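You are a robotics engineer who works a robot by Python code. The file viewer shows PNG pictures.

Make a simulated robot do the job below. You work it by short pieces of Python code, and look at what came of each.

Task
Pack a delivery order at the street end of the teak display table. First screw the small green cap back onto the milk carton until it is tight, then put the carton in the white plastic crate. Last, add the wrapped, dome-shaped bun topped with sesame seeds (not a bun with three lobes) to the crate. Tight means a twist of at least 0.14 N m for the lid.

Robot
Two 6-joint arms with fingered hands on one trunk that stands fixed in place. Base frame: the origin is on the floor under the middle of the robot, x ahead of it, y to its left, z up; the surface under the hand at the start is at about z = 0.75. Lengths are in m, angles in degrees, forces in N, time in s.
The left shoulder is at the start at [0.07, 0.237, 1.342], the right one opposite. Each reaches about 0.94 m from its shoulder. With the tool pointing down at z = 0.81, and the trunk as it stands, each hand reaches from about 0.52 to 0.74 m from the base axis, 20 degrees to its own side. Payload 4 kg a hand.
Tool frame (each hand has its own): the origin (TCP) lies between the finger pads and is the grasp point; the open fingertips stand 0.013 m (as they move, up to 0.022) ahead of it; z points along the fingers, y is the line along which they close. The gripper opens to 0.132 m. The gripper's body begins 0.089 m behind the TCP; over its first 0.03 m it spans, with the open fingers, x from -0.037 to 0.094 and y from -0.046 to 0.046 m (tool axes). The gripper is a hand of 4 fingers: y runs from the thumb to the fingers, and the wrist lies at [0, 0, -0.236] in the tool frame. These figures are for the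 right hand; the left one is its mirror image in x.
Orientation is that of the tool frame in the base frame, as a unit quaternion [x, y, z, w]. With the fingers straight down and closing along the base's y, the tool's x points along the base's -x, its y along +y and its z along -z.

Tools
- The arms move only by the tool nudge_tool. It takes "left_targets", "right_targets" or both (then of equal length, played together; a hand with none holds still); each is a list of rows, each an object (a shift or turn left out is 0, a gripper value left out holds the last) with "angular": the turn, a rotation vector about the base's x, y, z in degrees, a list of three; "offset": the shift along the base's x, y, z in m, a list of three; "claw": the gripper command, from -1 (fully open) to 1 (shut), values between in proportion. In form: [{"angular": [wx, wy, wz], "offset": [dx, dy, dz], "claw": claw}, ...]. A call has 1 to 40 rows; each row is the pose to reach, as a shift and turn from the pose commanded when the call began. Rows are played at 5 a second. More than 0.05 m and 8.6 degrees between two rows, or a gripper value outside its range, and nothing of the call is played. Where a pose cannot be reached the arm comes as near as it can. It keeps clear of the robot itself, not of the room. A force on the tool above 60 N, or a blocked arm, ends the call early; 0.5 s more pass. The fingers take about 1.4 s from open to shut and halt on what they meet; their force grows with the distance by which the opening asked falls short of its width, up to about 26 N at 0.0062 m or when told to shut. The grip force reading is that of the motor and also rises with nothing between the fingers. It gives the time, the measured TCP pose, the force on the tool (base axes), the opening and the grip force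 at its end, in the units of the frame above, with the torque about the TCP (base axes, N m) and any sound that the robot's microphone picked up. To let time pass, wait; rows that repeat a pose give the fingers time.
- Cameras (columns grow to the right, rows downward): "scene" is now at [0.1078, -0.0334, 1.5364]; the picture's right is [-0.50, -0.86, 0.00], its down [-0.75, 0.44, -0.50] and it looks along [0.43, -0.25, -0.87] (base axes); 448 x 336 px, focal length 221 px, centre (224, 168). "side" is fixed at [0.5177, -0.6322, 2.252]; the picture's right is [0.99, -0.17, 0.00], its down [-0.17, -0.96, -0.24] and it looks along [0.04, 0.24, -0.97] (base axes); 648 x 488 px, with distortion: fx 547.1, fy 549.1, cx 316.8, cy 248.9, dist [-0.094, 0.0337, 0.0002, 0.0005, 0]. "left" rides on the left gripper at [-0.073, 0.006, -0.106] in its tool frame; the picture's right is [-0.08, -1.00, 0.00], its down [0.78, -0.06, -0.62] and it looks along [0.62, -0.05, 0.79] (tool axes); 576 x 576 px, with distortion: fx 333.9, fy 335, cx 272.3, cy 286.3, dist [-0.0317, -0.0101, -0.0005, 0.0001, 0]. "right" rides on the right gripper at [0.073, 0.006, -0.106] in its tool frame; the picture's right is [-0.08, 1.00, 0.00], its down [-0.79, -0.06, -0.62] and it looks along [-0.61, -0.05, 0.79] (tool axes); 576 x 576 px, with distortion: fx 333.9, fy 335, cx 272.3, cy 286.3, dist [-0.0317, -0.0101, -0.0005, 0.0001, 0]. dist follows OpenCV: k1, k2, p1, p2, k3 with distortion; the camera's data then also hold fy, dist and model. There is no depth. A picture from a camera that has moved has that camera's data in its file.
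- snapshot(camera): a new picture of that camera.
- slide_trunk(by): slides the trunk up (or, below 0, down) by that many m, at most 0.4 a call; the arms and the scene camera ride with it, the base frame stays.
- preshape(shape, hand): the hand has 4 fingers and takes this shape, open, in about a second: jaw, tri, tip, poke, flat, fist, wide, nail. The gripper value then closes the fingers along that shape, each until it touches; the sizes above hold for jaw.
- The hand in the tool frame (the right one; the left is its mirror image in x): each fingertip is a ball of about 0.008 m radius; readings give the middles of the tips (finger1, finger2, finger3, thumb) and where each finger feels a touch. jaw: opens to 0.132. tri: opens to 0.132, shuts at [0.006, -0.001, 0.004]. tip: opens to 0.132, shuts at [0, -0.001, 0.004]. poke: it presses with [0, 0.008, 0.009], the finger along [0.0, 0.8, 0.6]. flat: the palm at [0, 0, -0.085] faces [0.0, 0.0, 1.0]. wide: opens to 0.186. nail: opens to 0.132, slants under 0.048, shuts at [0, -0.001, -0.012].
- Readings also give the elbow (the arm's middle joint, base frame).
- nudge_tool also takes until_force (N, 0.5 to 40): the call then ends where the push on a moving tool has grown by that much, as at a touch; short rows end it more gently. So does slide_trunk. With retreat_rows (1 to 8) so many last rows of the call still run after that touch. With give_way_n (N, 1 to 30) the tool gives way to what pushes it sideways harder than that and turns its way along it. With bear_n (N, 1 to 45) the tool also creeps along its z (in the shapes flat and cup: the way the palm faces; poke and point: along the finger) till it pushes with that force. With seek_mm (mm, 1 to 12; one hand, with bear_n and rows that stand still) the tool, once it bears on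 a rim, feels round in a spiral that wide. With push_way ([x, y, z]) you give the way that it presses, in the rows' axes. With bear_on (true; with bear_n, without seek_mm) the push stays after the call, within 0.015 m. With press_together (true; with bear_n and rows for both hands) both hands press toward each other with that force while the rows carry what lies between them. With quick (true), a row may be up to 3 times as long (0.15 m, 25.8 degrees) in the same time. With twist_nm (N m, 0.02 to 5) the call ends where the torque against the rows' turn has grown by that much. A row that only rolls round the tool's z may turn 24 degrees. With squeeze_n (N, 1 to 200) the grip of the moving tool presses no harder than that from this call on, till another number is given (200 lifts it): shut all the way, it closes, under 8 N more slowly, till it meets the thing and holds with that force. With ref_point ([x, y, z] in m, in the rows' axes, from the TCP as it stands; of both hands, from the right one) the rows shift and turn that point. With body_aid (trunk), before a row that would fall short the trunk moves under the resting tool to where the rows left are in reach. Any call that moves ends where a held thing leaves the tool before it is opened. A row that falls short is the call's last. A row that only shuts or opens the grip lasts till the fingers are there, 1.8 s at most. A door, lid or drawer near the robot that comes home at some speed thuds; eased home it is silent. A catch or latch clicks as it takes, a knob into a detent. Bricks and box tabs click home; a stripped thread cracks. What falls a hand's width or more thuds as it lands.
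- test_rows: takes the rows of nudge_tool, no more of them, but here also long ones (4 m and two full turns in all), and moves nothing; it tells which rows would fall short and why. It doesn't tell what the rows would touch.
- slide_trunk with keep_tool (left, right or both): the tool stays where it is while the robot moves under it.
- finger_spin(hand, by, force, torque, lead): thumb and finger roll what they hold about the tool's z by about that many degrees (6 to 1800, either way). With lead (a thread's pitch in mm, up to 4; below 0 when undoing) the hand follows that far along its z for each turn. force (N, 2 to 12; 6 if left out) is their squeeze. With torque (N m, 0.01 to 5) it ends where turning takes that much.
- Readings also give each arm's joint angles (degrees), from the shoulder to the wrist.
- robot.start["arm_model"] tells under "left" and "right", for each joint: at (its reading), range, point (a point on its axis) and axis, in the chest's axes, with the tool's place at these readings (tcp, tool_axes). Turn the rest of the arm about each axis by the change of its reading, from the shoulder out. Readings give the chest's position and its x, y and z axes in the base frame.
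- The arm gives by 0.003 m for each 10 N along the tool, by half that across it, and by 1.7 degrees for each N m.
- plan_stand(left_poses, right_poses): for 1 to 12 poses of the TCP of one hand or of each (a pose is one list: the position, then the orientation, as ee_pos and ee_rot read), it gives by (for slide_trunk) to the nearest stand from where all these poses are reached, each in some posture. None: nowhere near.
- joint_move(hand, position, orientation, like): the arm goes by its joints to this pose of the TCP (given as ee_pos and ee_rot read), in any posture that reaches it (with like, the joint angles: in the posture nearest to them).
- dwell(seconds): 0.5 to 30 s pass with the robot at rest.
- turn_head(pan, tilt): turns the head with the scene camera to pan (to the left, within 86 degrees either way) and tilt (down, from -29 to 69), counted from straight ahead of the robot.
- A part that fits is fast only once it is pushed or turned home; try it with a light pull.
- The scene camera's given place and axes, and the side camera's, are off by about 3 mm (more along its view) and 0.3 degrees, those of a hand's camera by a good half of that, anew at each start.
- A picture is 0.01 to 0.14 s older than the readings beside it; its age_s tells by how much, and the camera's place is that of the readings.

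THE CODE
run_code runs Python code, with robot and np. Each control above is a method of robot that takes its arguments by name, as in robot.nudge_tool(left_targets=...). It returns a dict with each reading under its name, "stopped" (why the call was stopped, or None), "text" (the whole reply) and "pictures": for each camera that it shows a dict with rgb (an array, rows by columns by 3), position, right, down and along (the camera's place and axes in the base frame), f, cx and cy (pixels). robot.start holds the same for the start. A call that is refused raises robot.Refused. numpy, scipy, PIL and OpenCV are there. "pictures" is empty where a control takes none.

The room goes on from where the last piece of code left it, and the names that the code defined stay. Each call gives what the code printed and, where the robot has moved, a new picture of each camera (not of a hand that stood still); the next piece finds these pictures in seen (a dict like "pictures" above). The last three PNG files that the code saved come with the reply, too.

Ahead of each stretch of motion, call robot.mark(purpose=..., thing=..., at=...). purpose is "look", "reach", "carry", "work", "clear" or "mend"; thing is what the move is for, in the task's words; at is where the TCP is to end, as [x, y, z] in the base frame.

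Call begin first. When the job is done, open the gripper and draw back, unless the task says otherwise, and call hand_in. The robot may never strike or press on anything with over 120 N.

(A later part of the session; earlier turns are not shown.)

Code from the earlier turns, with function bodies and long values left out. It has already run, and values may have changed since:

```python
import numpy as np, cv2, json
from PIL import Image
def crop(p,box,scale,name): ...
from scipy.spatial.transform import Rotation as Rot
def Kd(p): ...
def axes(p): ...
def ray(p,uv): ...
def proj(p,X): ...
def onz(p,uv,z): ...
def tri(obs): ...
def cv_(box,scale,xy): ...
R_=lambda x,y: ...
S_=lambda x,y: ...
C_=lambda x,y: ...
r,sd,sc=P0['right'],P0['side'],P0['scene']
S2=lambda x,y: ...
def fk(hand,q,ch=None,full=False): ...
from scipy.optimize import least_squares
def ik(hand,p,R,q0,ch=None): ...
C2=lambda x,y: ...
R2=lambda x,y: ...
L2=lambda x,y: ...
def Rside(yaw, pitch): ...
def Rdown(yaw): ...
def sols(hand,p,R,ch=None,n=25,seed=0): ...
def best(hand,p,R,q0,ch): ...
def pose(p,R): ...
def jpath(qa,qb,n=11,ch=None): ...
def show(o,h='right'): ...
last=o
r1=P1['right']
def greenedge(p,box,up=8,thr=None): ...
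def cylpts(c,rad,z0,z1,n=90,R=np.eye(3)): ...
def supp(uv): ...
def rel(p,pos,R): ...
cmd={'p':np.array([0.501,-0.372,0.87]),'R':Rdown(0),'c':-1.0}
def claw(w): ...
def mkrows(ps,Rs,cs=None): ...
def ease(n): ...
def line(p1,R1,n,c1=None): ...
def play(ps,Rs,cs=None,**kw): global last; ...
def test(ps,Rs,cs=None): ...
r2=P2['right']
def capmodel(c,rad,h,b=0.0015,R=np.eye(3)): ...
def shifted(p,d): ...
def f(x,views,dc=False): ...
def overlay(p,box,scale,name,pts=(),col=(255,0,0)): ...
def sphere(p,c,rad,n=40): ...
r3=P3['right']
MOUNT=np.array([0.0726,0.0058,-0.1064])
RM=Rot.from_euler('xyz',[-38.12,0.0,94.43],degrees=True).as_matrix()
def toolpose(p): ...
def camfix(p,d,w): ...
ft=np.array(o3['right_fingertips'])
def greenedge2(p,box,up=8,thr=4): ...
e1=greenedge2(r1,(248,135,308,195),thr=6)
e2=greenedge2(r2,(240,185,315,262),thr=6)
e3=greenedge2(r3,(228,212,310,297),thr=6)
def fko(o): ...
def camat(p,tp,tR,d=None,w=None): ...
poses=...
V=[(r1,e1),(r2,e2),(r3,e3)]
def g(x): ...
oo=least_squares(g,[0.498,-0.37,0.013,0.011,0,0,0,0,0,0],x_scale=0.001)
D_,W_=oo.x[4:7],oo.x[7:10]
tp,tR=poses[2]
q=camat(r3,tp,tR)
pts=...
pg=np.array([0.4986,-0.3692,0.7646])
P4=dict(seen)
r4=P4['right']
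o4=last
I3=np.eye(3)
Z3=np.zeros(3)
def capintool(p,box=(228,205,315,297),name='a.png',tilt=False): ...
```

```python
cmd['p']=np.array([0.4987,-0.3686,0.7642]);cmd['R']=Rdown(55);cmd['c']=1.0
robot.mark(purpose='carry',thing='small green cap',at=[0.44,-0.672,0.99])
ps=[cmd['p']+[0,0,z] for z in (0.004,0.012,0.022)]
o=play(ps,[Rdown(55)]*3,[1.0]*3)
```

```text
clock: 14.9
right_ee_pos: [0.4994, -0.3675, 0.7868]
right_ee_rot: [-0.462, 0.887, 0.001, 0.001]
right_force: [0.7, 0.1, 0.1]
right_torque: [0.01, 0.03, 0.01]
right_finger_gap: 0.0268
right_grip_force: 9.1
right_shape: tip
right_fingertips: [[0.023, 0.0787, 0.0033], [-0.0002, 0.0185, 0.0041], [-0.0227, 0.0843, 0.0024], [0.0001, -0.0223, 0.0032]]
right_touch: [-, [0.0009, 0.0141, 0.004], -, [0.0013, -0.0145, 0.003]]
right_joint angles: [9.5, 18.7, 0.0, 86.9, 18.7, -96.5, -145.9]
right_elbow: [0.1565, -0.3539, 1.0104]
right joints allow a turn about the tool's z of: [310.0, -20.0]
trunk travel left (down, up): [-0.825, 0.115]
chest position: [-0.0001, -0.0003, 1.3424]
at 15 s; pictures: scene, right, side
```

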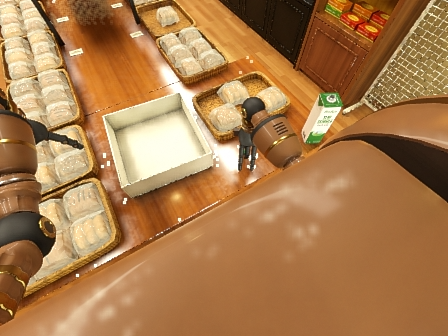

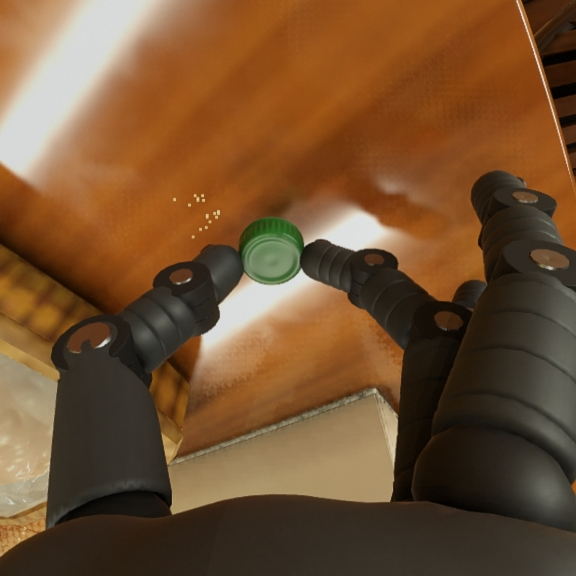

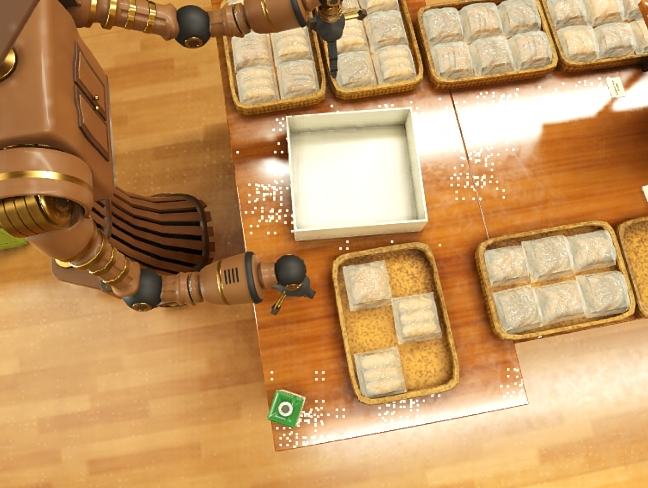

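```python
P5=dict(seen); r5=P5['right']; o5=last
def greenedge3(p,box,up=8,thr=0.06):
    im=p['rgb'][box[1]:box[3],box[0]:box[2]].astype(np.float32)
    g=np.minimum(im[...,1]-im[...,0],im[...,1]-im[...,2])/(im[...,1]+20)
    g=cv2.resize(g,None,fx=up,fy=up,interpolation=cv2.INTER_CUBIC)
    m=(g>thr).astype(np.uint8); m=cv2.morphologyEx(m,cv2.MORPH_OPEN,np.ones((15,15),np.uint8))
    cs,_=cv2.findContours(m,cv2.RETR_EXTERNAL,cv2.CHAIN_APPROX_NONE)
    c=max(cs,key=cv2.contourArea)[:,0].astype(float)
    return (c+0.5)/up-0.5+np.array(box[:2])
for p in (r3,r4,r5):
    e=greenedge3(p,(228,205,315,297));print(e.min(0),e.max(0),e.max(0)-e.min(0))
ims=[np.array(Image.fromarray(p['rgb']).crop((225,205,320,300)).resize((570,570),Image.LANCZOS)) for p in (r4,r5)]
Image.fromarray(np.hstack(ims)).save('a.png')
from scipy.interpolate import CubicSpline
def spline(way,n):
    W=np.vstack([cmd['p']]+[np.array(w,float) for w in way]);d=np.r_[0,np.cumsum(np.linalg.norm(np.diff(W,axis=0),axis=1))]
    t=np.arange(1,n+1)/n;t=0.3*t+0.7*(3*t*t-2*t**3)
    return list(CubicSpline(d,W,bc_type='natural')(t*d[-1])),t
ps,t=spline([[0.495,-0.39,0.86],[0.485,-0.46,0.955],[0.468,-0.55,1.02],[0.45,-0.63,1.033],[0.4395,-0.672,1.022]],16)
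print(np.array(ps));test(ps,[Rdown(55)]*16)
```

```text
[235.4375 221.4375] [300.0625 287.9375] [64.625 66.5  ]
[238.1875 218.0625] [304.8125 286.0625] [66.625 68.   ]
[238.4375 217.0625] [304.1875 284.0625] [65.75 67.  ]
[[ 0.4982 -0.3712  0.7976]
 [ 0.4974 -0.3753  0.8151]
 [ 0.4963 -0.3816  0.8374]
 [ 0.4948 -0.3913  0.863 ]
 [ 0.4928 -0.4061  0.8902]
 [ 0.49   -0.4259  0.9177]
 [ 0.4866 -0.4499  0.9447]
 [ 0.4823 -0.4763  0.9705]
 [ 0.4772 -0.5045  0.9936]
 [ 0.4713 -0.5342  1.0124]
 [ 0.4648 -0.5651  1.0257]
 [ 0.4581 -0.5953  1.0327]
 [ 0.4518 -0.6223  1.0338]
 [ 0.4464 -0.6445  1.0302]
 [ 0.4422 -0.6612  1.0255]
 [ 0.4395 -0.672   1.022 ]]
every row is in reach
right fingertips at the last pose, as now bent (base frame): [[0.362, -0.645, 1.019], [0.425, -0.661, 1.018], [0.384, -0.605, 1.02], [0.458, -0.684, 1.019]]
at 15 s; pictures: scene, side, a.png
```

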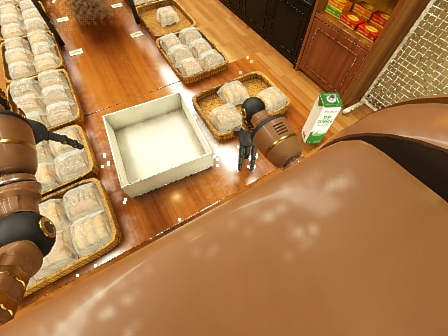

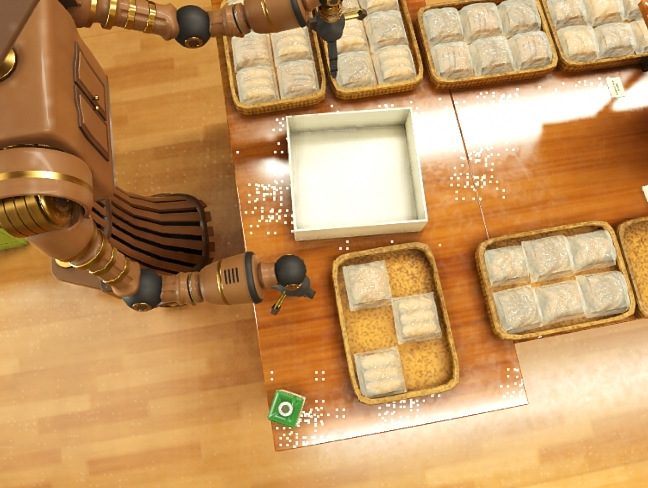

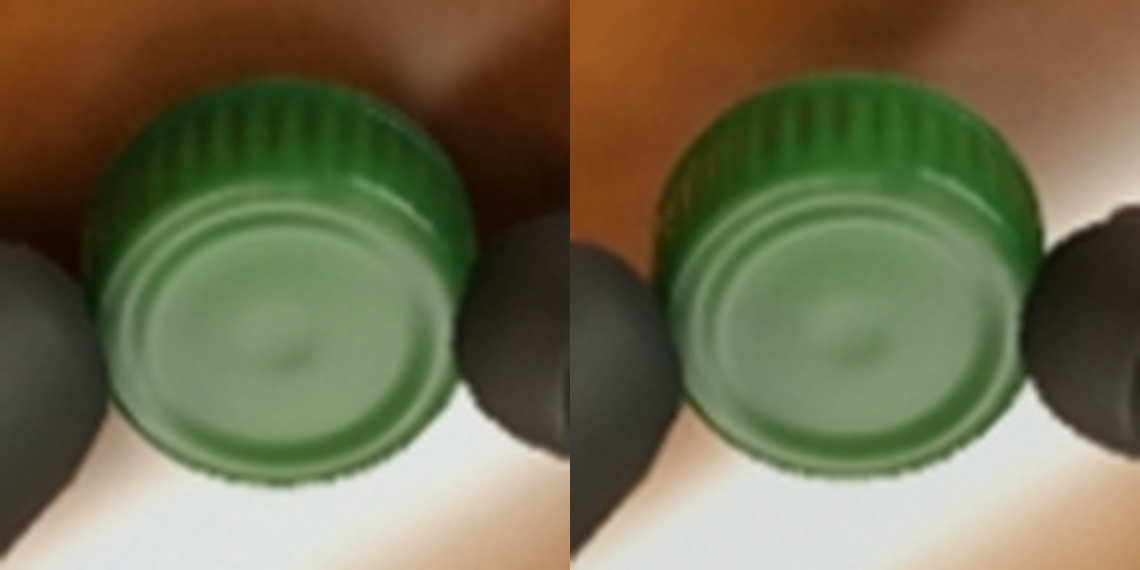

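```python
robot.mark(purpose='carry',thing='small green cap',at=[0.44,-0.672,0.99])
o=play(ps,[Rdown(55)]*16)
P6={k:v for k,v in o['pictures'].items()}; o6=o
print(fko(o6)[0],toolpose(P6['right'])[0])
```

```text
clock: 18.6
right_ee_pos: [0.4394, -0.6714, 1.0227]
right_ee_rot: [-0.462, 0.887, 0.001, 0.001]
right_force: [-0.4, 0.1, -0.2]
right_torque: [0.01, 0.02, 0.0]
right_finger_gap: 0.026
right_grip_force: 8.8
right_shape: tip
right_fingertips: [[0.023, 0.0787, 0.0033], [-0.0004, 0.0171, 0.004], [-0.0227, 0.0843, 0.0024], [-0.0002, -0.021, 0.0029]]
right_touch: [-, [0.0008, 0.0136, 0.0061], -, [0.0007, -0.0147, 0.0032]]
right_joint angles: [4.2, 75.6, 0.0, 79.9, 75.2, -91.7, -154.7]
right_elbow: [0.1083, -0.5844, 1.257]
right joints allow a turn about the tool's z of: [320.0, -10.0]
trunk travel left (down, up): [-0.825, 0.115]
chest position: [-0.0001, -0.0003, 1.3424]
Traceback (most recent call last):
  File "code22", line 5, in <module>
    print(fko(o6)[0],toolpose(P6['right'])[0])
                              ~~^^^^^^^^^
KeyError: 'right'
at 19 s; pictures: scene, right, side
```

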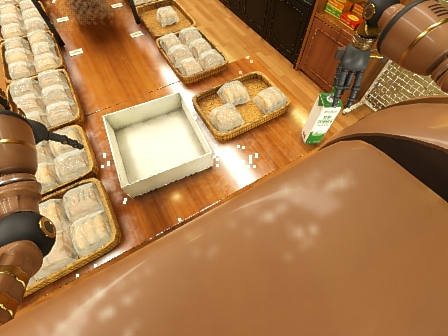

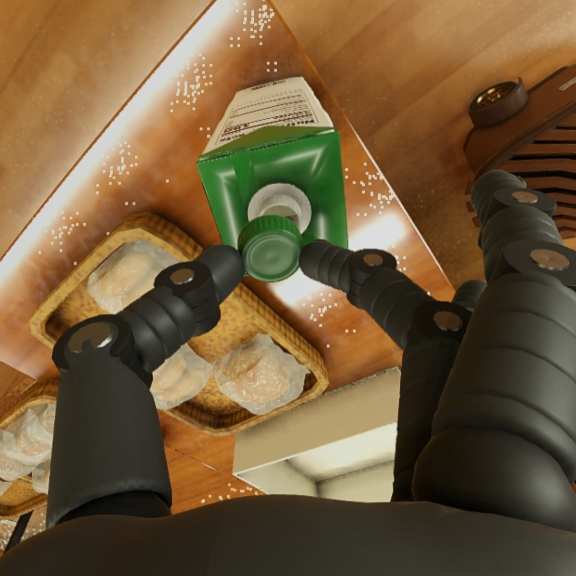

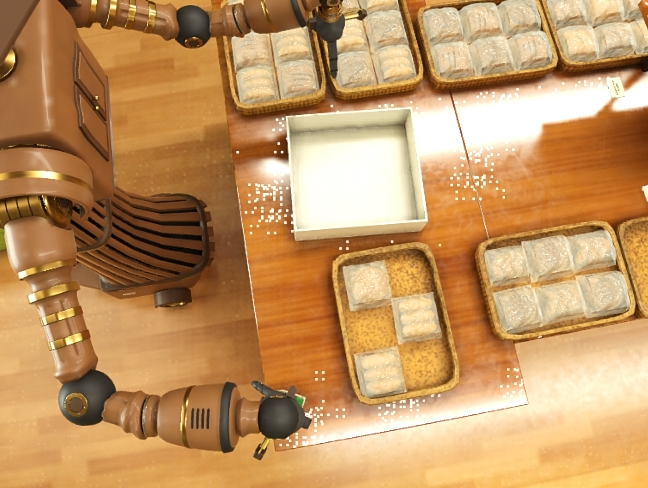

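```python
P6=dict(seen);r6=P6['right'];o6=last
print(fko(o6)[0],toolpose(r6)[0],cmd['p'])
crop(r6,(215,170,335,295),8,'a.png')
ims=[np.array(Image.fromarray(p['rgb']).crop((225,205,320,300)).resize((570,570),Image.LANCZOS)) for p in (r5,r6)]
Image.fromarray(np.hstack(ims)).save('b.png')
crop(r6,(180,60,370,290),4.5,'c.png')
```

```text
[ 0.4387 -0.6714  1.0216] [ 0.44   -0.6712  1.0209] [ 0.4395 -0.672   1.022 ]
at 19 s; pictures: a.png, b.png, c.png
```

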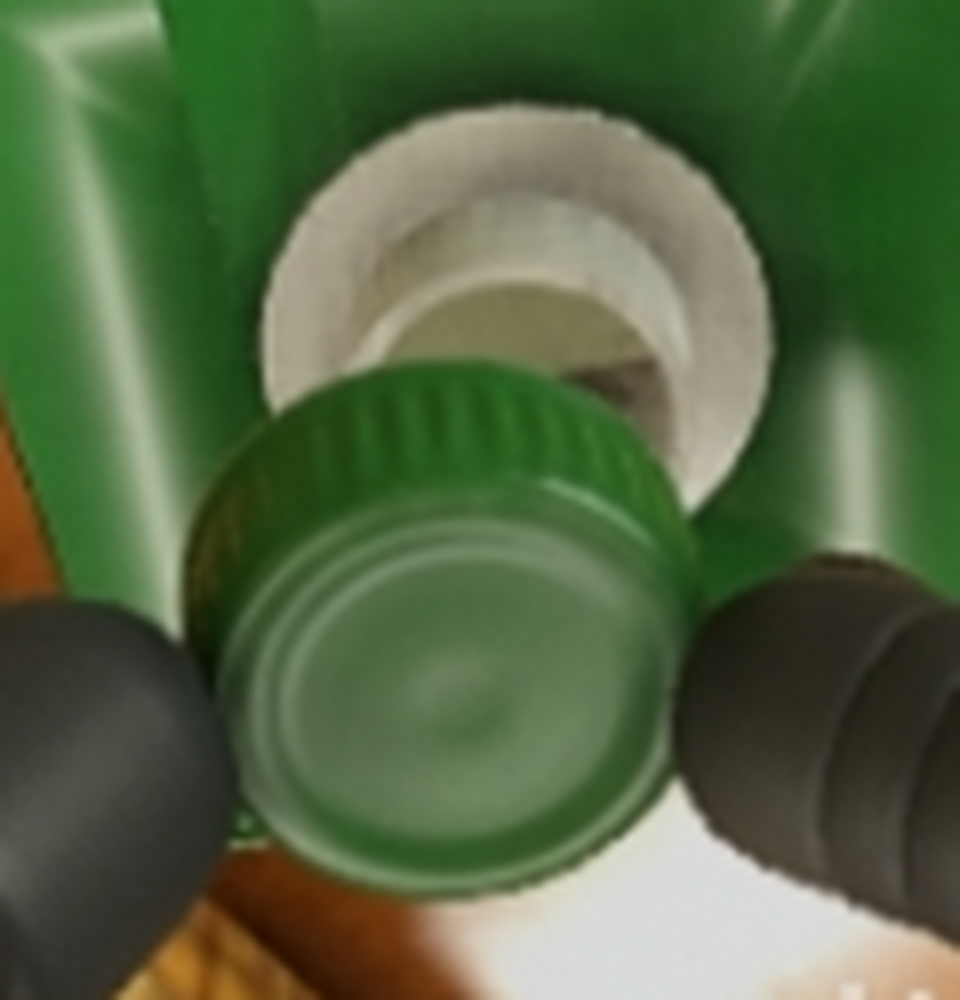

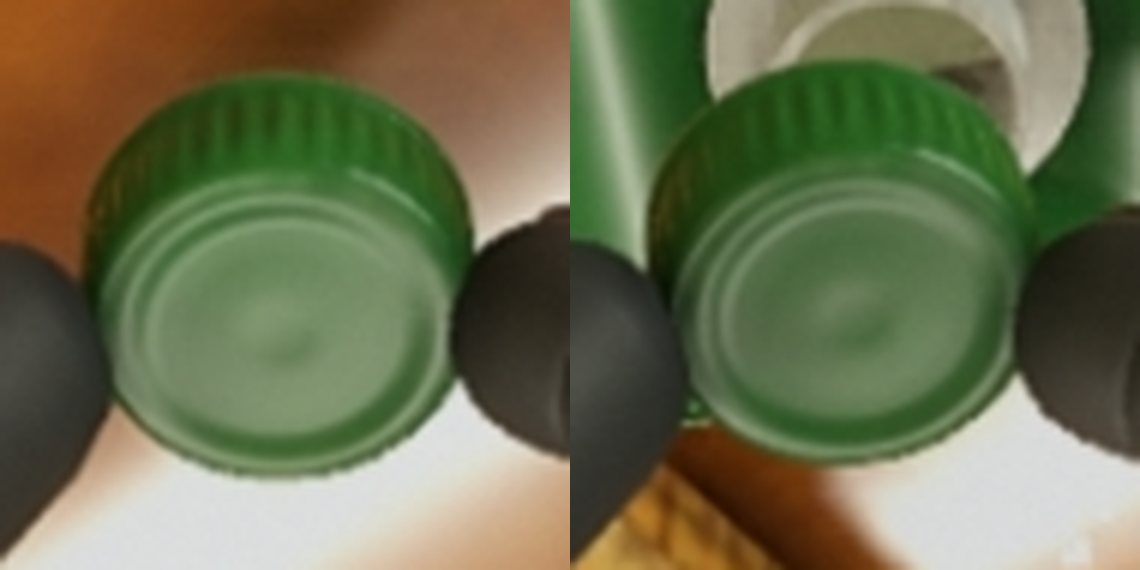

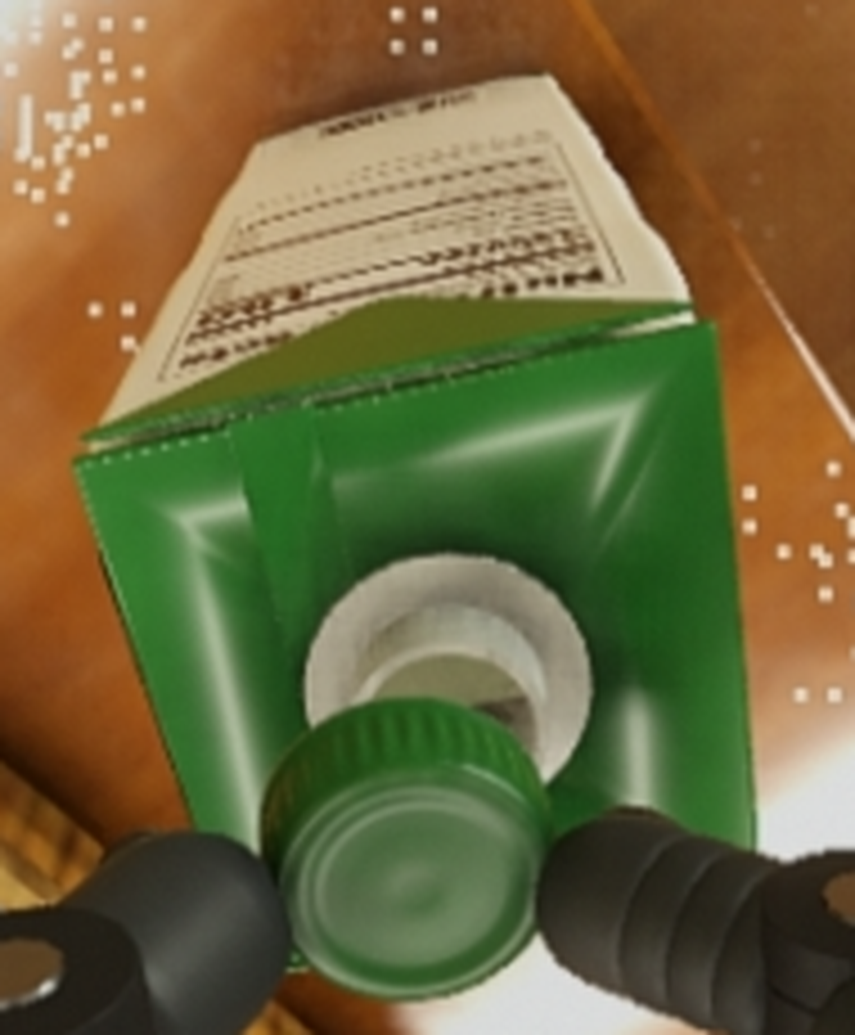

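```python
from scipy.ndimage import map_coordinates
def circ(c,rad,t,R=np.eye(3)): return np.array(c)+np.c_[rad*np.cos(t),rad*np.sin(t),0*t]@R.T
def cdist(q,c,rad,uv,R=np.eye(3)):
    P=proj(q,circ(c,rad,np.linspace(0,2*np.pi,721),R)); out=[]
    for u in uv:
        i=np.argmin(((P[:-1]-u)**2).sum(1)); tg=P[i+1]-P[i]; tg/=np.linalg.norm(tg)
        out.append(tg[0]*(u-P[i])[1]-tg[1]*(u-P[i])[0])
    return np.array(out)
def whiteedge(p,box,thr,up=8):
    g=cv2.resize(p['rgb'][box[1]:box[3],box[0]:box[2],2].astype(np.float32),None,fx=up,fy=up,interpolation=cv2.INTER_CUBIC)
    cs,_=cv2.findContours((g>thr).astype(np.uint8),cv2.RETR_EXTERNAL,cv2.CHAIN_APPROX_NONE)
    c=max(cs,key=cv2.contourArea);return (c[:,0].astype(float)+.5)/up-.5+np.array(box[:2])
A8=lambda L:np.array([cv_((215,170),8,p) for p in L]); B8=lambda L:np.array([cv_((45,55),8,p) for p in L])
fl6=whiteedge(r6,(240,175,320,240),70); fl6=fl6[fl6[:,1]<214][::12]
fl0=whiteedge(r,(70,105,118,155),110); 
cc=fl0.mean(0); fl0=fl0[~((fl0[:,0]<cc[0]-2)&(fl0[:,1]>cc[1]-2))][::10]
ring6=A8([(372,350),(410,309),(465,281),(520,273),(585,286),(640,322),(672,370),(684,430)])
ring0=B8([(265,600),(285,548),(340,528),(400,552),(438,598),(447,650),(425,700),(375,716),(320,697),(280,655)])
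tp6=np.array([0.4393,-0.6715,1.0218]);tR6=Rdown(55)
q6=camat(r6,tp6,tR6); q0c=camat(r,np.array([0.4509,-0.5026,1.1958]),Rdown(0))
def h(x):
    return np.r_[cdist(q6,[x[0],x[1],x[2]],x[3],fl6)*0.5,cdist(q0c,[x[0],x[1],x[2]],x[3],fl0)*0.5,cdist(q6,[x[0],x[1],x[4]],x[5],ring6),cdist(q0c,[x[0],x[1],x[4]],x[5],ring0)]
oo=least_squares(h,[0.439,-0.672,0.972,0.017,0.982,0.01],x_scale=0.001,diff_step=1e-4);print(oo.x,np.abs(oo.fun).max());NK=oo.x
tt=np.linspace(0,2*np.pi,50)
overlay(r6,(215,170,335,295),8,'a.png',np.r_[proj(q6,circ(NK[:3],NK[3],tt)),proj(q6,circ([NK[0],NK[1],NK[4]],NK[5],tt))])
overlay(r,(65,100,125,160),14,'b.png',np.r_[proj(q0c,circ(NK[:3],NK[3],tt)),proj(q0c,circ([NK[0],NK[1],NK[4]],NK[5],tt))])
for dz in (-0.002,0,0.002):
    h6=lambda x: np.r_[cdist(q6,[x[0],x[1],x[2]],x[3],fl6)*0.5,cdist(q6,[x[0],x[1],NK[4]+dz],x[4],ring6)]
    o_=least_squares(h6,[0.439,-0.672,0.972,0.017,0.01],x_scale=0.001,diff_step=1e-4);print(dz,o_.x,np.abs(o_.fun).max())
```

```text
[ 0.4383 -0.6692  0.9728  0.0156  0.9844  0.0099] 11.76020321223811
-0.002 [ 0.4388 -0.6683  0.969   0.0154  0.0099] 10.718071383315785
0 [ 0.4382 -0.6692  0.9712  0.0151  0.0097] 10.714697887017374
0.002 [ 0.4376 -0.67    0.9733  0.0149  0.0096] 10.709480330487189
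at 19 s; pictures: a.png, b.png
```

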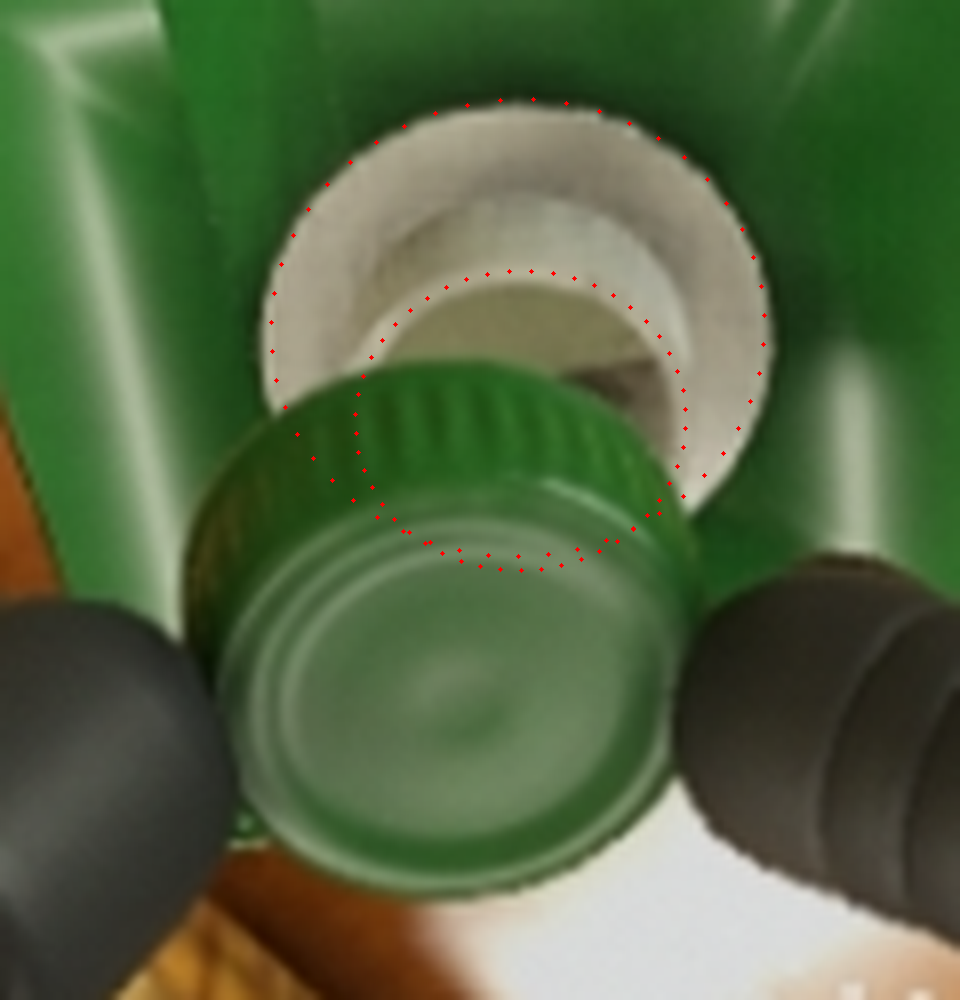

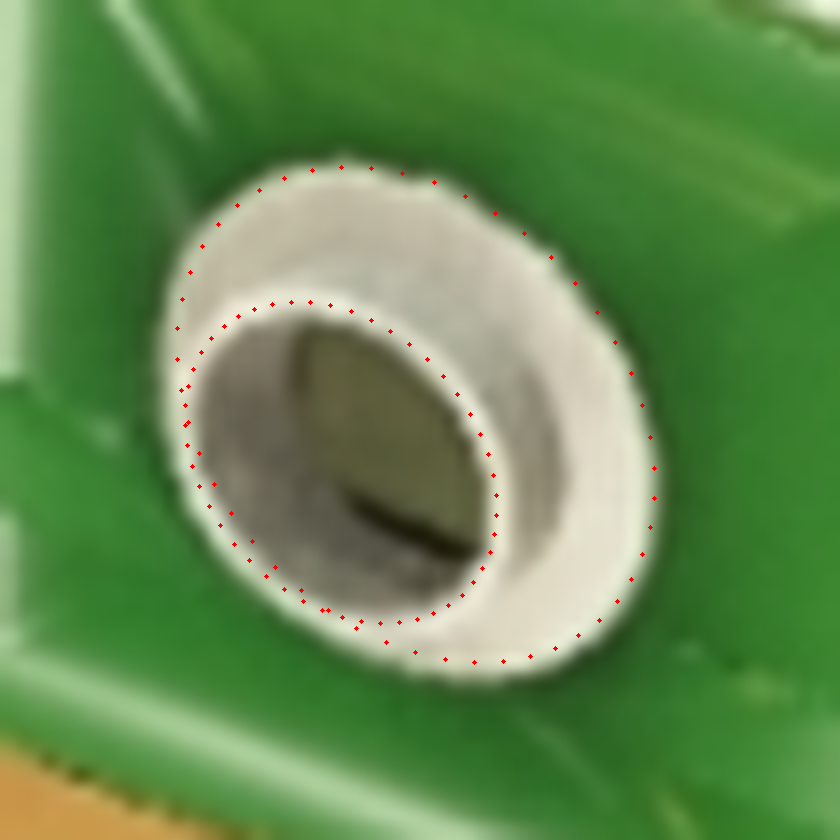

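```python
oo=least_squares(h,NK,x_scale=0.001,diff_step=1e-4,loss='cauchy',f_scale=0.3);print(oo.x);NK=oo.x
def hulld(uvs,pts):
    H=cv2.convexHull((uvs*100).astype(np.float32))
    return np.array([cv2.pointPolygonTest(H,(float(p[0]*100),float(p[1]*100)),True) for p in pts])/100
def capm(x,rad=0.013,h=0.0119,b=0.002):
    R=Rot.from_rotvec([x[3],x[4],0]).as_matrix()@np.diag([1,-1,-1.])
    P=[cylpts(x[:3],rad,0,h-b,R=R)]
    for a in (30,60,90): P.append(cylpts(x[:3],rad-b+b*np.cos(np.radians(a)),h-b+b*np.sin(np.radians(a)),h-b+b*np.sin(np.radians(a)),R=R)[:90])
    return np.vstack(P),R
crop(r3,(215,170,335,295),8,'b.png')
sil6=A8([(186,600),(200,520),(250,440),(320,385),(440,358),(540,370),(620,415),(680,495),(700,570),(672,780),(610,845),(530,885),(440,898),(360,885),(280,838),(243,790)])
qt=camat(r6,Z3,I3)
def fitcap(sil,x0=[0,0,0.0155,0,0],zfix=None):
    def f(x):
        res=hulld(proj(qt,capm(x)[0]),sil)
        return res if zfix is None else np.r_[res,(x[2]-zfix)/0.001]
    o=least_squares(f,x0,x_scale=[.001,.001,.001,.05,.05],diff_step=None,jac=lambda x:np.array([(f(x+e)-f(x-e))/(2*e.sum()) for e in np.diag([1e-4,1e-4,1e-4,5e-3,5e-3])]).T)
    return o.x,np.abs(o.fun).max()
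s3=greenedge3(r3,(228,205,315,297),thr=0.04)[::40]
x3,e=fitcap(s3);print('r3',x3,np.degrees(x3[3:]),e)
x6,e=fitcap(sil6);print('r6',x6,np.degrees(x6[3:]),e)
x6,e=fitcap(sil6,zfix=0.016);print('r6',x6,np.degrees(x6[3:]),e)
P,Rc=capm(x6)
overlay(r6,(215,170,335,295),8,'a.png',np.r_[proj(qt,P[:180:3]),proj(qt,circ(x6[:3]+Rc@[0,0,0.0119],0.0085,tt,Rc))])
print('neck in tool',tR6.T@(np.array([NK[0],NK[1],NK[4]])-tp6))
```

```text
[ 0.4385 -0.6691  0.9742  0.016   0.9844  0.0099]
r3 [-0.0015 -0.0026  0.0147 -0.0581  0.0092] [-3.3267  0.527 ] 1.203857188147723
r6 [ 0.0011 -0.0025  0.0161  0.1592  0.0289] [9.1219 1.6539] 1.0646851962041148
r6 [ 0.0012 -0.0025  0.0161  0.1595  0.0319] [9.1386 1.8286] 1.0404942563612896
neck in tool [-0.0015  0.0021  0.0374]
at 19 s; pictures: b.png, a.png
```

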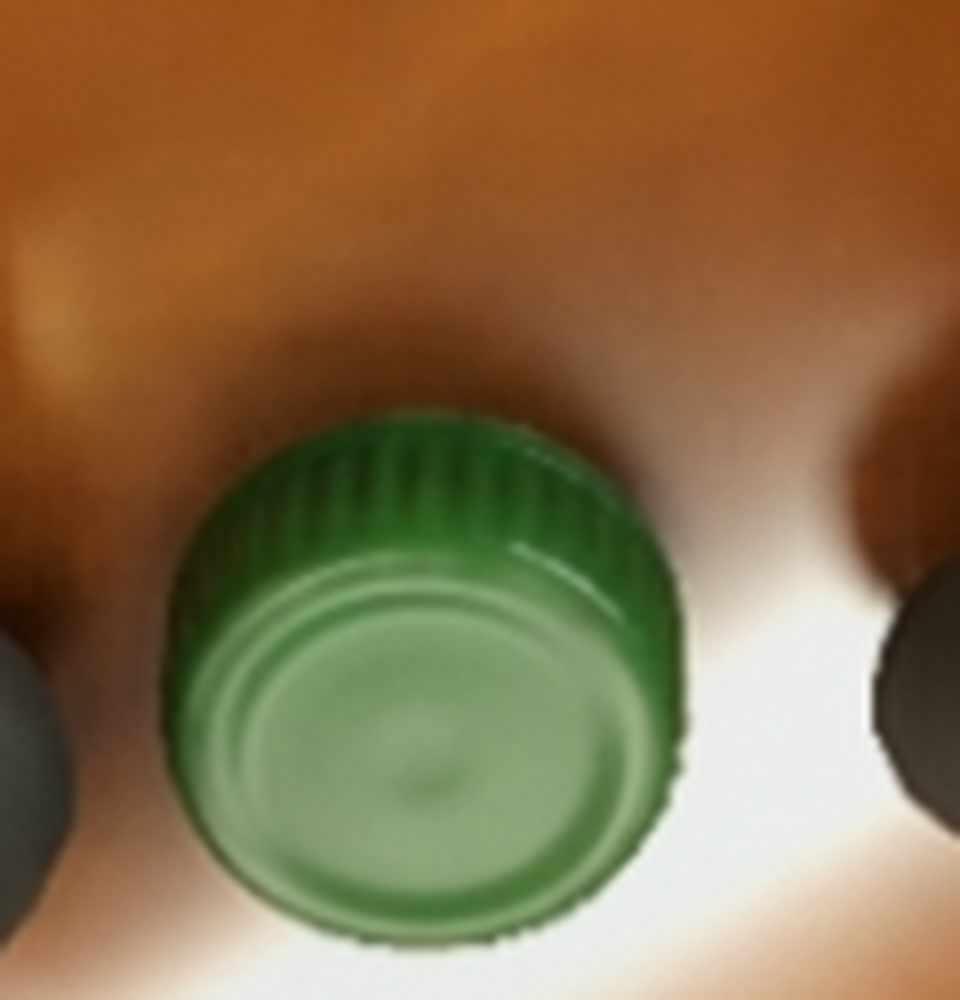

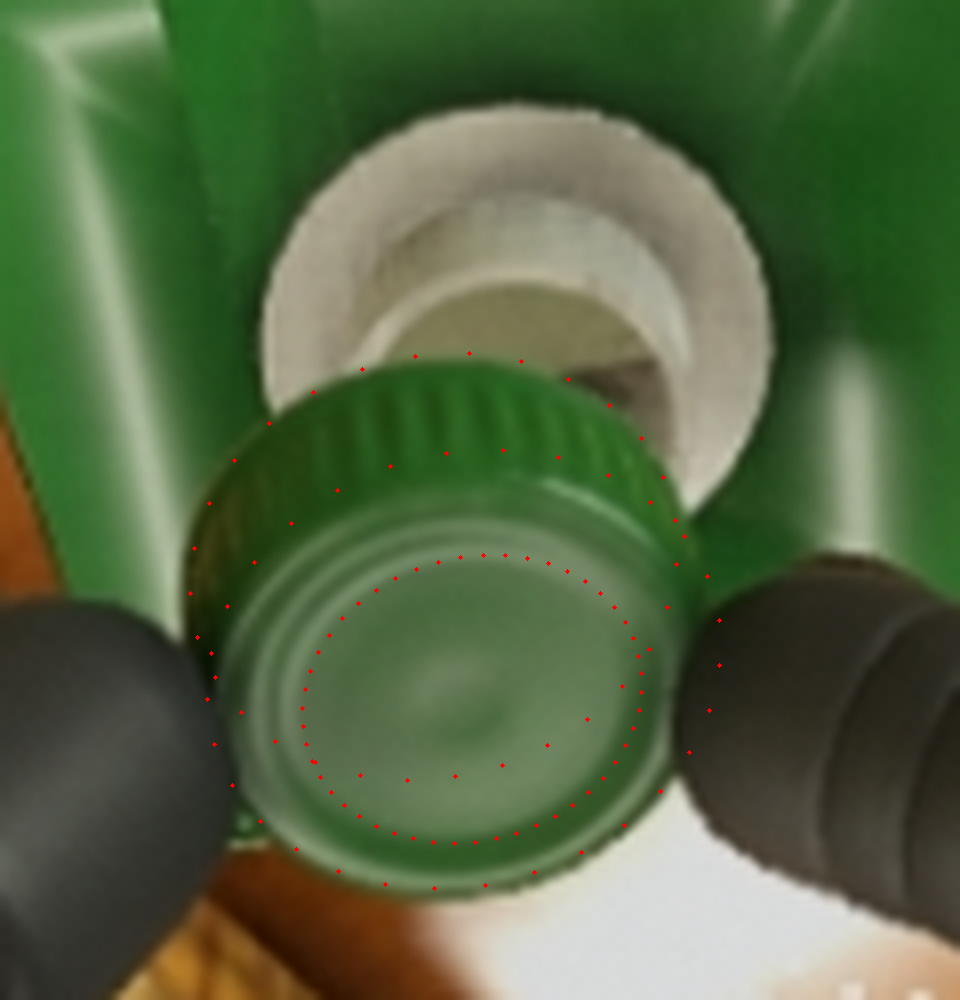

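```python
e0=greenedge3(r,(345,105,385,140),thr=0.0)
P=capmodel(np.array([0.5,-0.3696,0.7503]),0.013,0.0119)
uv=proj(q0c,P);print('cap resid in start view (obs-model)',(e0.min(0)+e0.max(0))/2-(uv.min(0)+uv.max(0))/2)
crop(r,(115,45,205,115),11,'a.png');crop(r6,(215,60,345,175),8,'b.png')
Cc=lambda x,y:cv_((180,60),4.5,(x,y))
print('bottom corner',onz(q0c,R_(335,122),0.75),onz(q6,Cc(548,75),0.75),onz(q6,Cc(253,147),0.75),onz(q0c,R_(467,184),0.75))
print('top corner c1',tri([(q0c,B8([(122,200)])[0]),(q6,Cc(716,321))]))
print('top corner c4',tri([(q0c,B8([(88,750)])[0]),(q6,Cc(75,460))]))
for z in (0.972,):
    print([onz(q0c,u,z) for u in B8([(122,200),(733,425),(640,962),(88,750)])])
```

```text
cap resid in start view (obs-model) [-0.4464 -0.0396]
bottom corner [ 0.3964 -0.6835  0.75  ] [ 0.3956 -0.6823  0.75  ] [ 0.4544 -0.7127  0.75  ] [ 0.4273 -0.6276  0.75  ]
top corner c1 (array([ 0.3947, -0.6831,  0.9744]), [array([-0.3, -0.7]), array([-1. ,  0.9])])
top corner c4 (array([ 0.4511, -0.7132,  0.9741]), [array([0. , 0.5]), array([ 0.9, -0.6])])
[array([ 0.3953, -0.6845,  0.972 ]), array([ 0.424 , -0.6244,  0.972 ]), array([ 0.4827, -0.6555,  0.972 ]), array([ 0.4511, -0.7144,  0.972 ])]
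at 19 s; pictures: a.png, b.png
```

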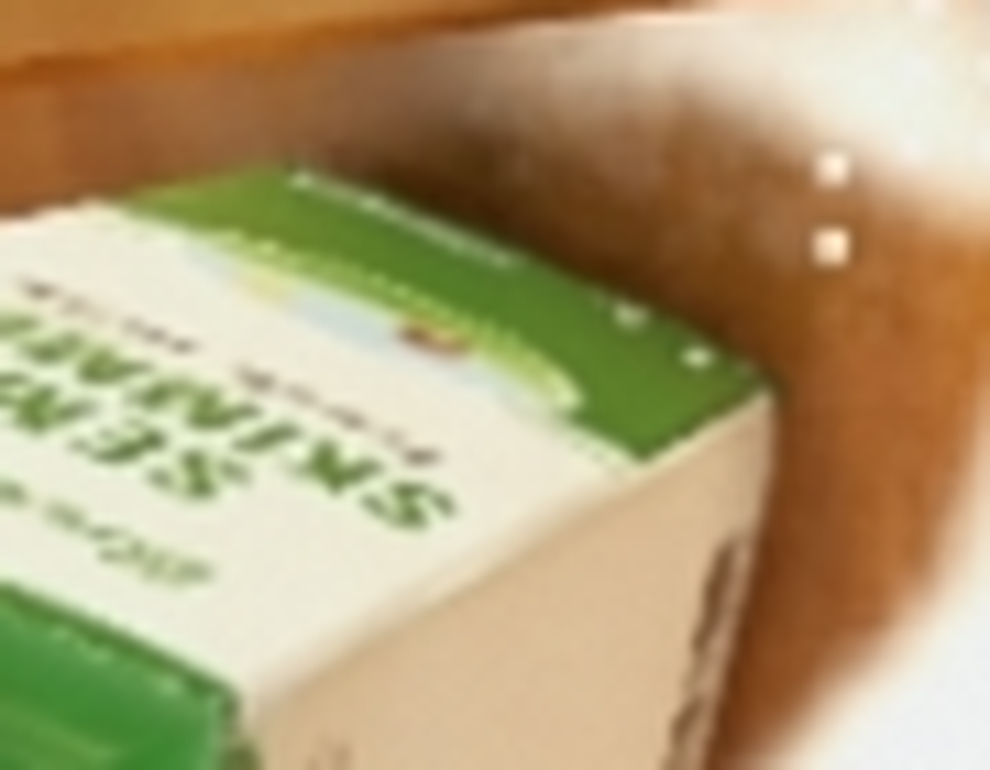

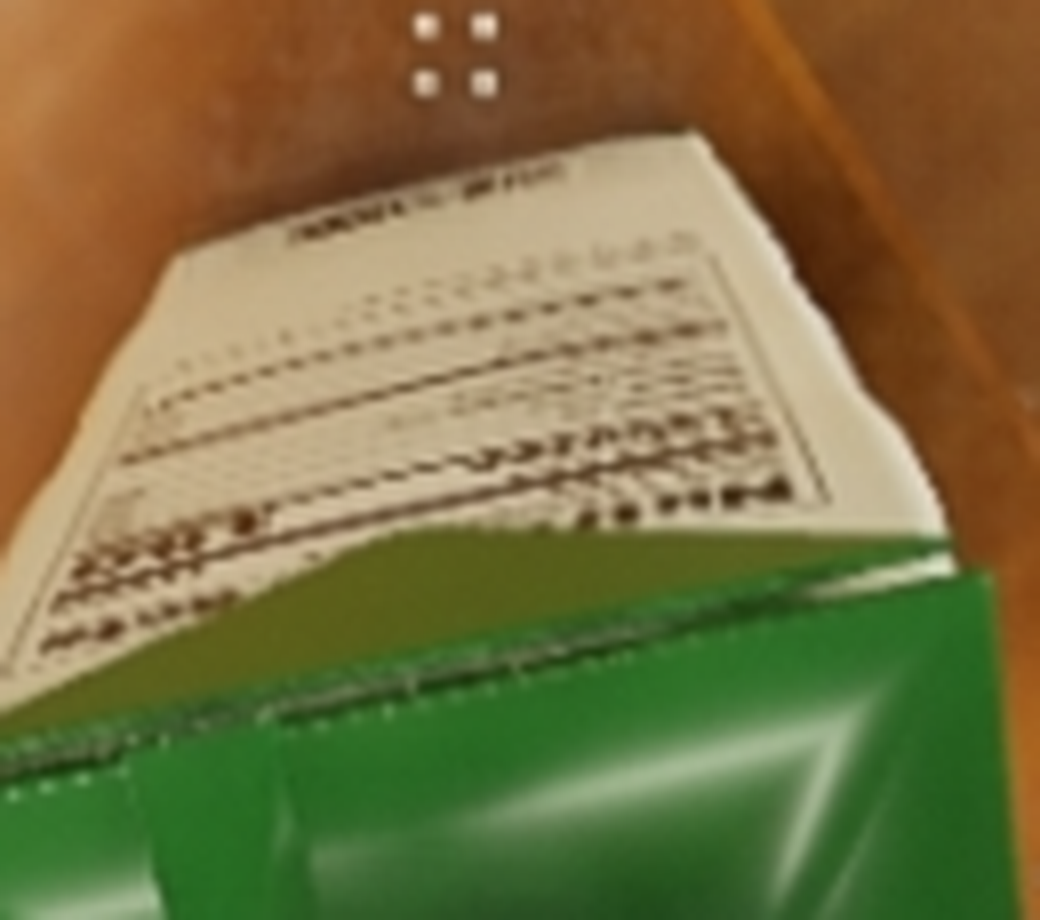

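```python
neck=np.array([0.4387,-0.6688,0.9838])
cmd['p']=tp6.copy()   # re-anchored on the averaged readings
capT=np.array([0.0011,-0.0022,0.0163])
R1=Rdown(55)@Rot.from_euler('x',-6,degrees=True).as_matrix()
p1=neck+[0,0,0.0035]-R1@capT;print(p1)
a=line(p1,R1,4,1.0)
robot.mark(purpose='carry',thing='small green cap',at=[0.439,-0.667,0.997])
o=play(*a,squeeze_n=6)
```

```text
[ 0.4389 -0.6676  1.0037]
!!! stopped, cmd not updated
clock: 20.0
right_ee_pos: [0.441, -0.6684, 1.0043]
right_ee_rot: [-0.461, 0.886, 0.046, -0.024]
right_force: [-0.6, 0.7, -0.9]
right_torque: [-0.02, 0.04, -0.04]
right_finger_gap: 0.0084
right_grip_force: 0.0
right_shape: tip
right_fingertips: [[0.0228, 0.1016, -0.0109], [-0.0005, 0.0117, 0.0043], [-0.0229, 0.1009, -0.0109], [-0.0002, -0.0143, 0.0036]]
right_joint angles: [15.4, 65.5, 0.0, 72.9, 64.2, -103.4, -160.4]
right_elbow: [0.1385, -0.5647, 1.2109]
right joints allow a turn about the tool's z of: [330.0, -10.0]
trunk travel left (down, up): [-0.825, 0.115]
chest position: [-0.0002, -0.0003, 1.3424]
stopped in row 4 (right hand): the held thing left the tool; the commanded pose is now the measured one
at 20 s; pictures: scene, right, side
```

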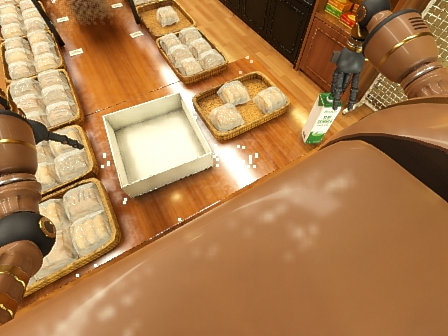

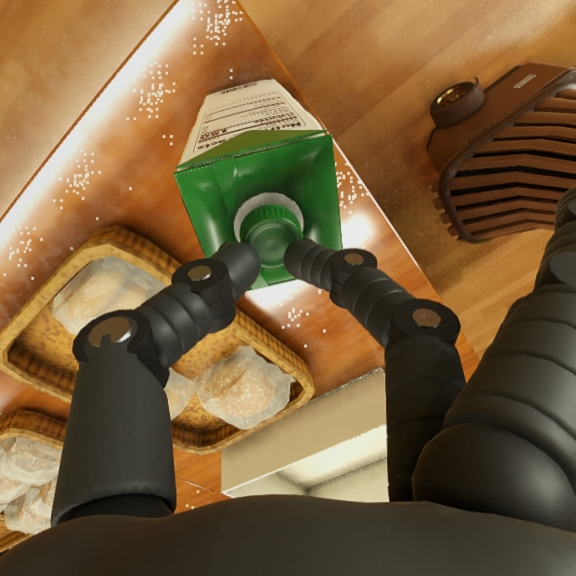

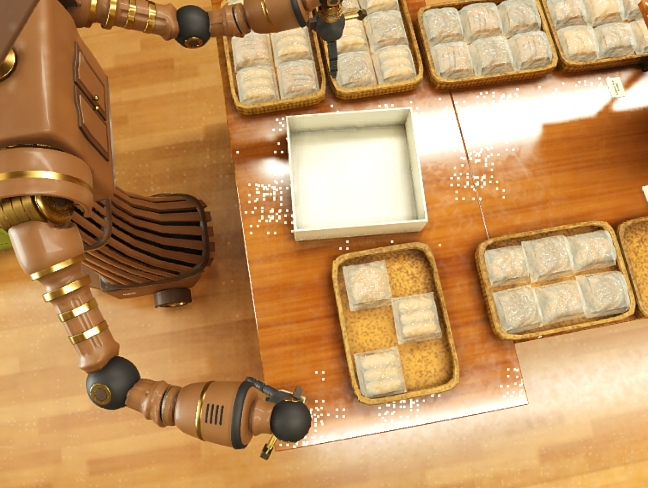

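```python
P7=dict(seen);r7=P7['right'];o7=last
print(fko(o7),toolpose(r7)[0],p1)
crop(r7,(215,170,335,295),8,'a.png')
crop(P7['scene'],(300,65,370,135),12,'b.png')
```

```text
(array([ 0.4393, -0.6682,  1.0049]), array([[-0.5725, -0.8155, -0.0846],
       [-0.8199,  0.5697,  0.0568],
       [ 0.0019,  0.1019, -0.9948]])) [ 0.4393 -0.669   1.0033] [ 0.4389 -0.6676  1.0037]
at 20 s; pictures: a.png, b.png
```

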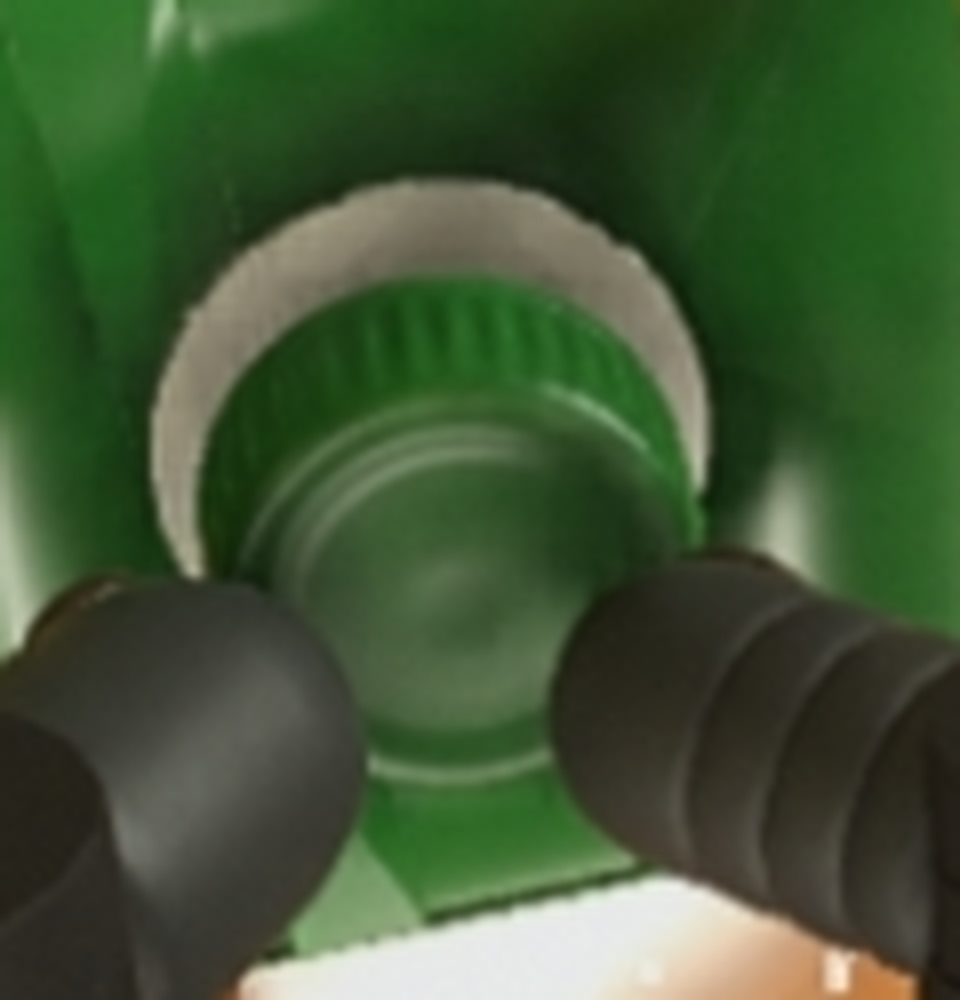

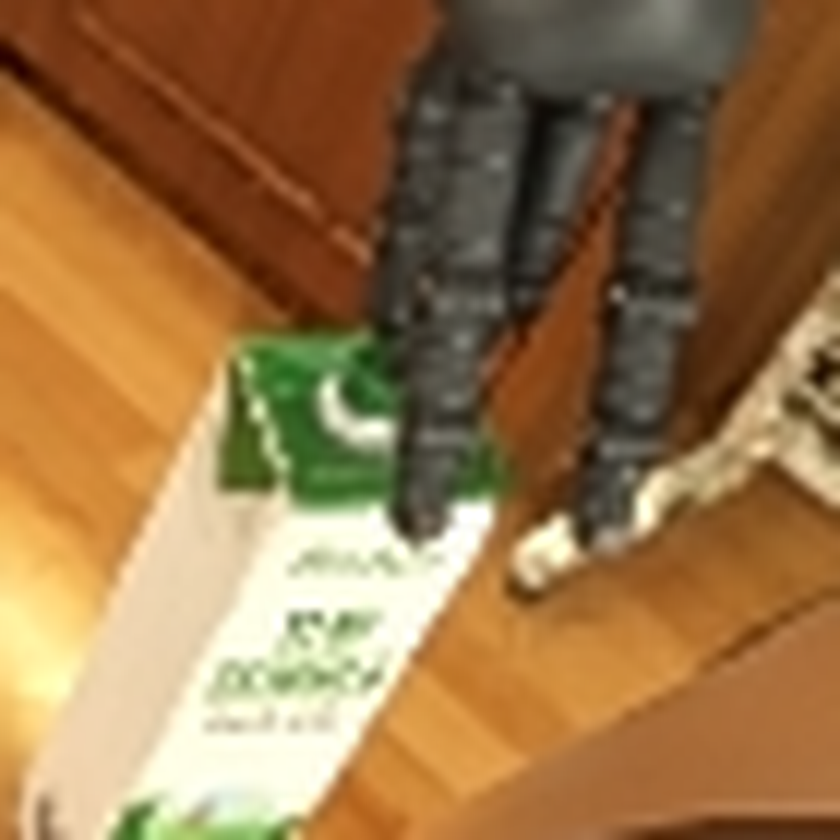

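```python
tp7=np.array([0.4394,-0.6683,1.0043]);tR7=R1
q7=camat(r7,tp7,tR7)
fl7=whiteedge(r7,(228,185,312,245),62)
H=cv2.convexHull(fl7.astype(np.float32))[:,0];H=H[H[:,1]<232]
def lsq(f,x0,steps,**kw):
    steps=np.array(steps,float)
    return least_squares(f,x0,x_scale=steps*10,jac=lambda x:np.array([(f(x+e)-f(x-e))/(2*e.sum()) for e in np.diag(steps)]).T,**kw)
o_=lsq(lambda x:cdist(q7,x,0.016,H),[0.4387,-0.6688,0.974],[1e-4]*3);print('flange',o_.x,np.abs(o_.fun).max())
o_=lsq(lambda x:cdist(q7,[x[0],x[1],0.9738],x[2],H),[0.4387,-0.6688,0.016],[1e-4]*3);print('flange',o_.x,np.abs(o_.fun).max());FL=o_.x
sil7=A8([(203,560),(197,505),(212,440),(255,372),(320,312),(390,283),(455,273),(530,283),(600,322),(655,385),(690,460),(704,530),(380,777),(450,787),(510,778),(545,765)])
def capw(x,rad=0.013,h=0.0119,b=0.002):
    R=Rot.from_rotvec([x[3],x[4],0]).as_matrix()
    P=[cylpts(x[:3],rad,0,h-b,R=R)]
    for a in (30,60,90): P.append(cylpts(x[:3],rad-b+b*np.cos(np.radians(a)),h-b+b*np.sin(np.radians(a)),h-b+b*np.sin(np.radians(a)),R=R)[:90])
    return np.vstack(P),R
o_=lsq(lambda x:hulld(proj(q7,capw(np.r_[x,0,0])[0]),sil7),[0.4387,-0.6688,0.978],[1e-4]*3);print('cap level',o_.x,np.abs(o_.fun).max())
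o_=lsq(lambda x:hulld(proj(q7,capw(np.r_[FL[:2],x,0,0])[0]),sil7),[0.978],[1e-4]);print('cap centred',o_.x,np.abs(o_.fun).max());zc=o_.x[0]
o_=lsq(lambda x:hulld(proj(q7,capw(x)[0]),sil7),[0.4387,-0.6688,0.978,0,0],[1e-4]*3+[5e-3]*2);print('cap free',o_.x,np.degrees(o_.x[3:]),np.abs(o_.fun).max())
P,_=capw(np.r_[FL[:2],zc,0,0])
overlay(r7,(215,170,335,295),8,'a.png',np.r_[proj(q7,P[:90:2]),proj(q7,circ([FL[0],FL[1],0.9738],FL[2],tt)),proj(q7,circ([FL[0],FL[1],zc+0.0119],0.0105,tt))])
```

```text
flange [ 0.4383 -0.6693  0.9744] 0.622206859724494
flange [ 0.4384 -0.669   0.0161] 0.6205458968158042
cap level [ 0.4385 -0.6688  0.9781] 1.4313709841363513
cap centred [0.9785] 1.242597581443728
cap free [ 0.4385 -0.67    0.979  -0.1852 -0.0412] [-10.6105  -2.3615] 0.8547174357416261
at 20 s; pictures: a.png
```

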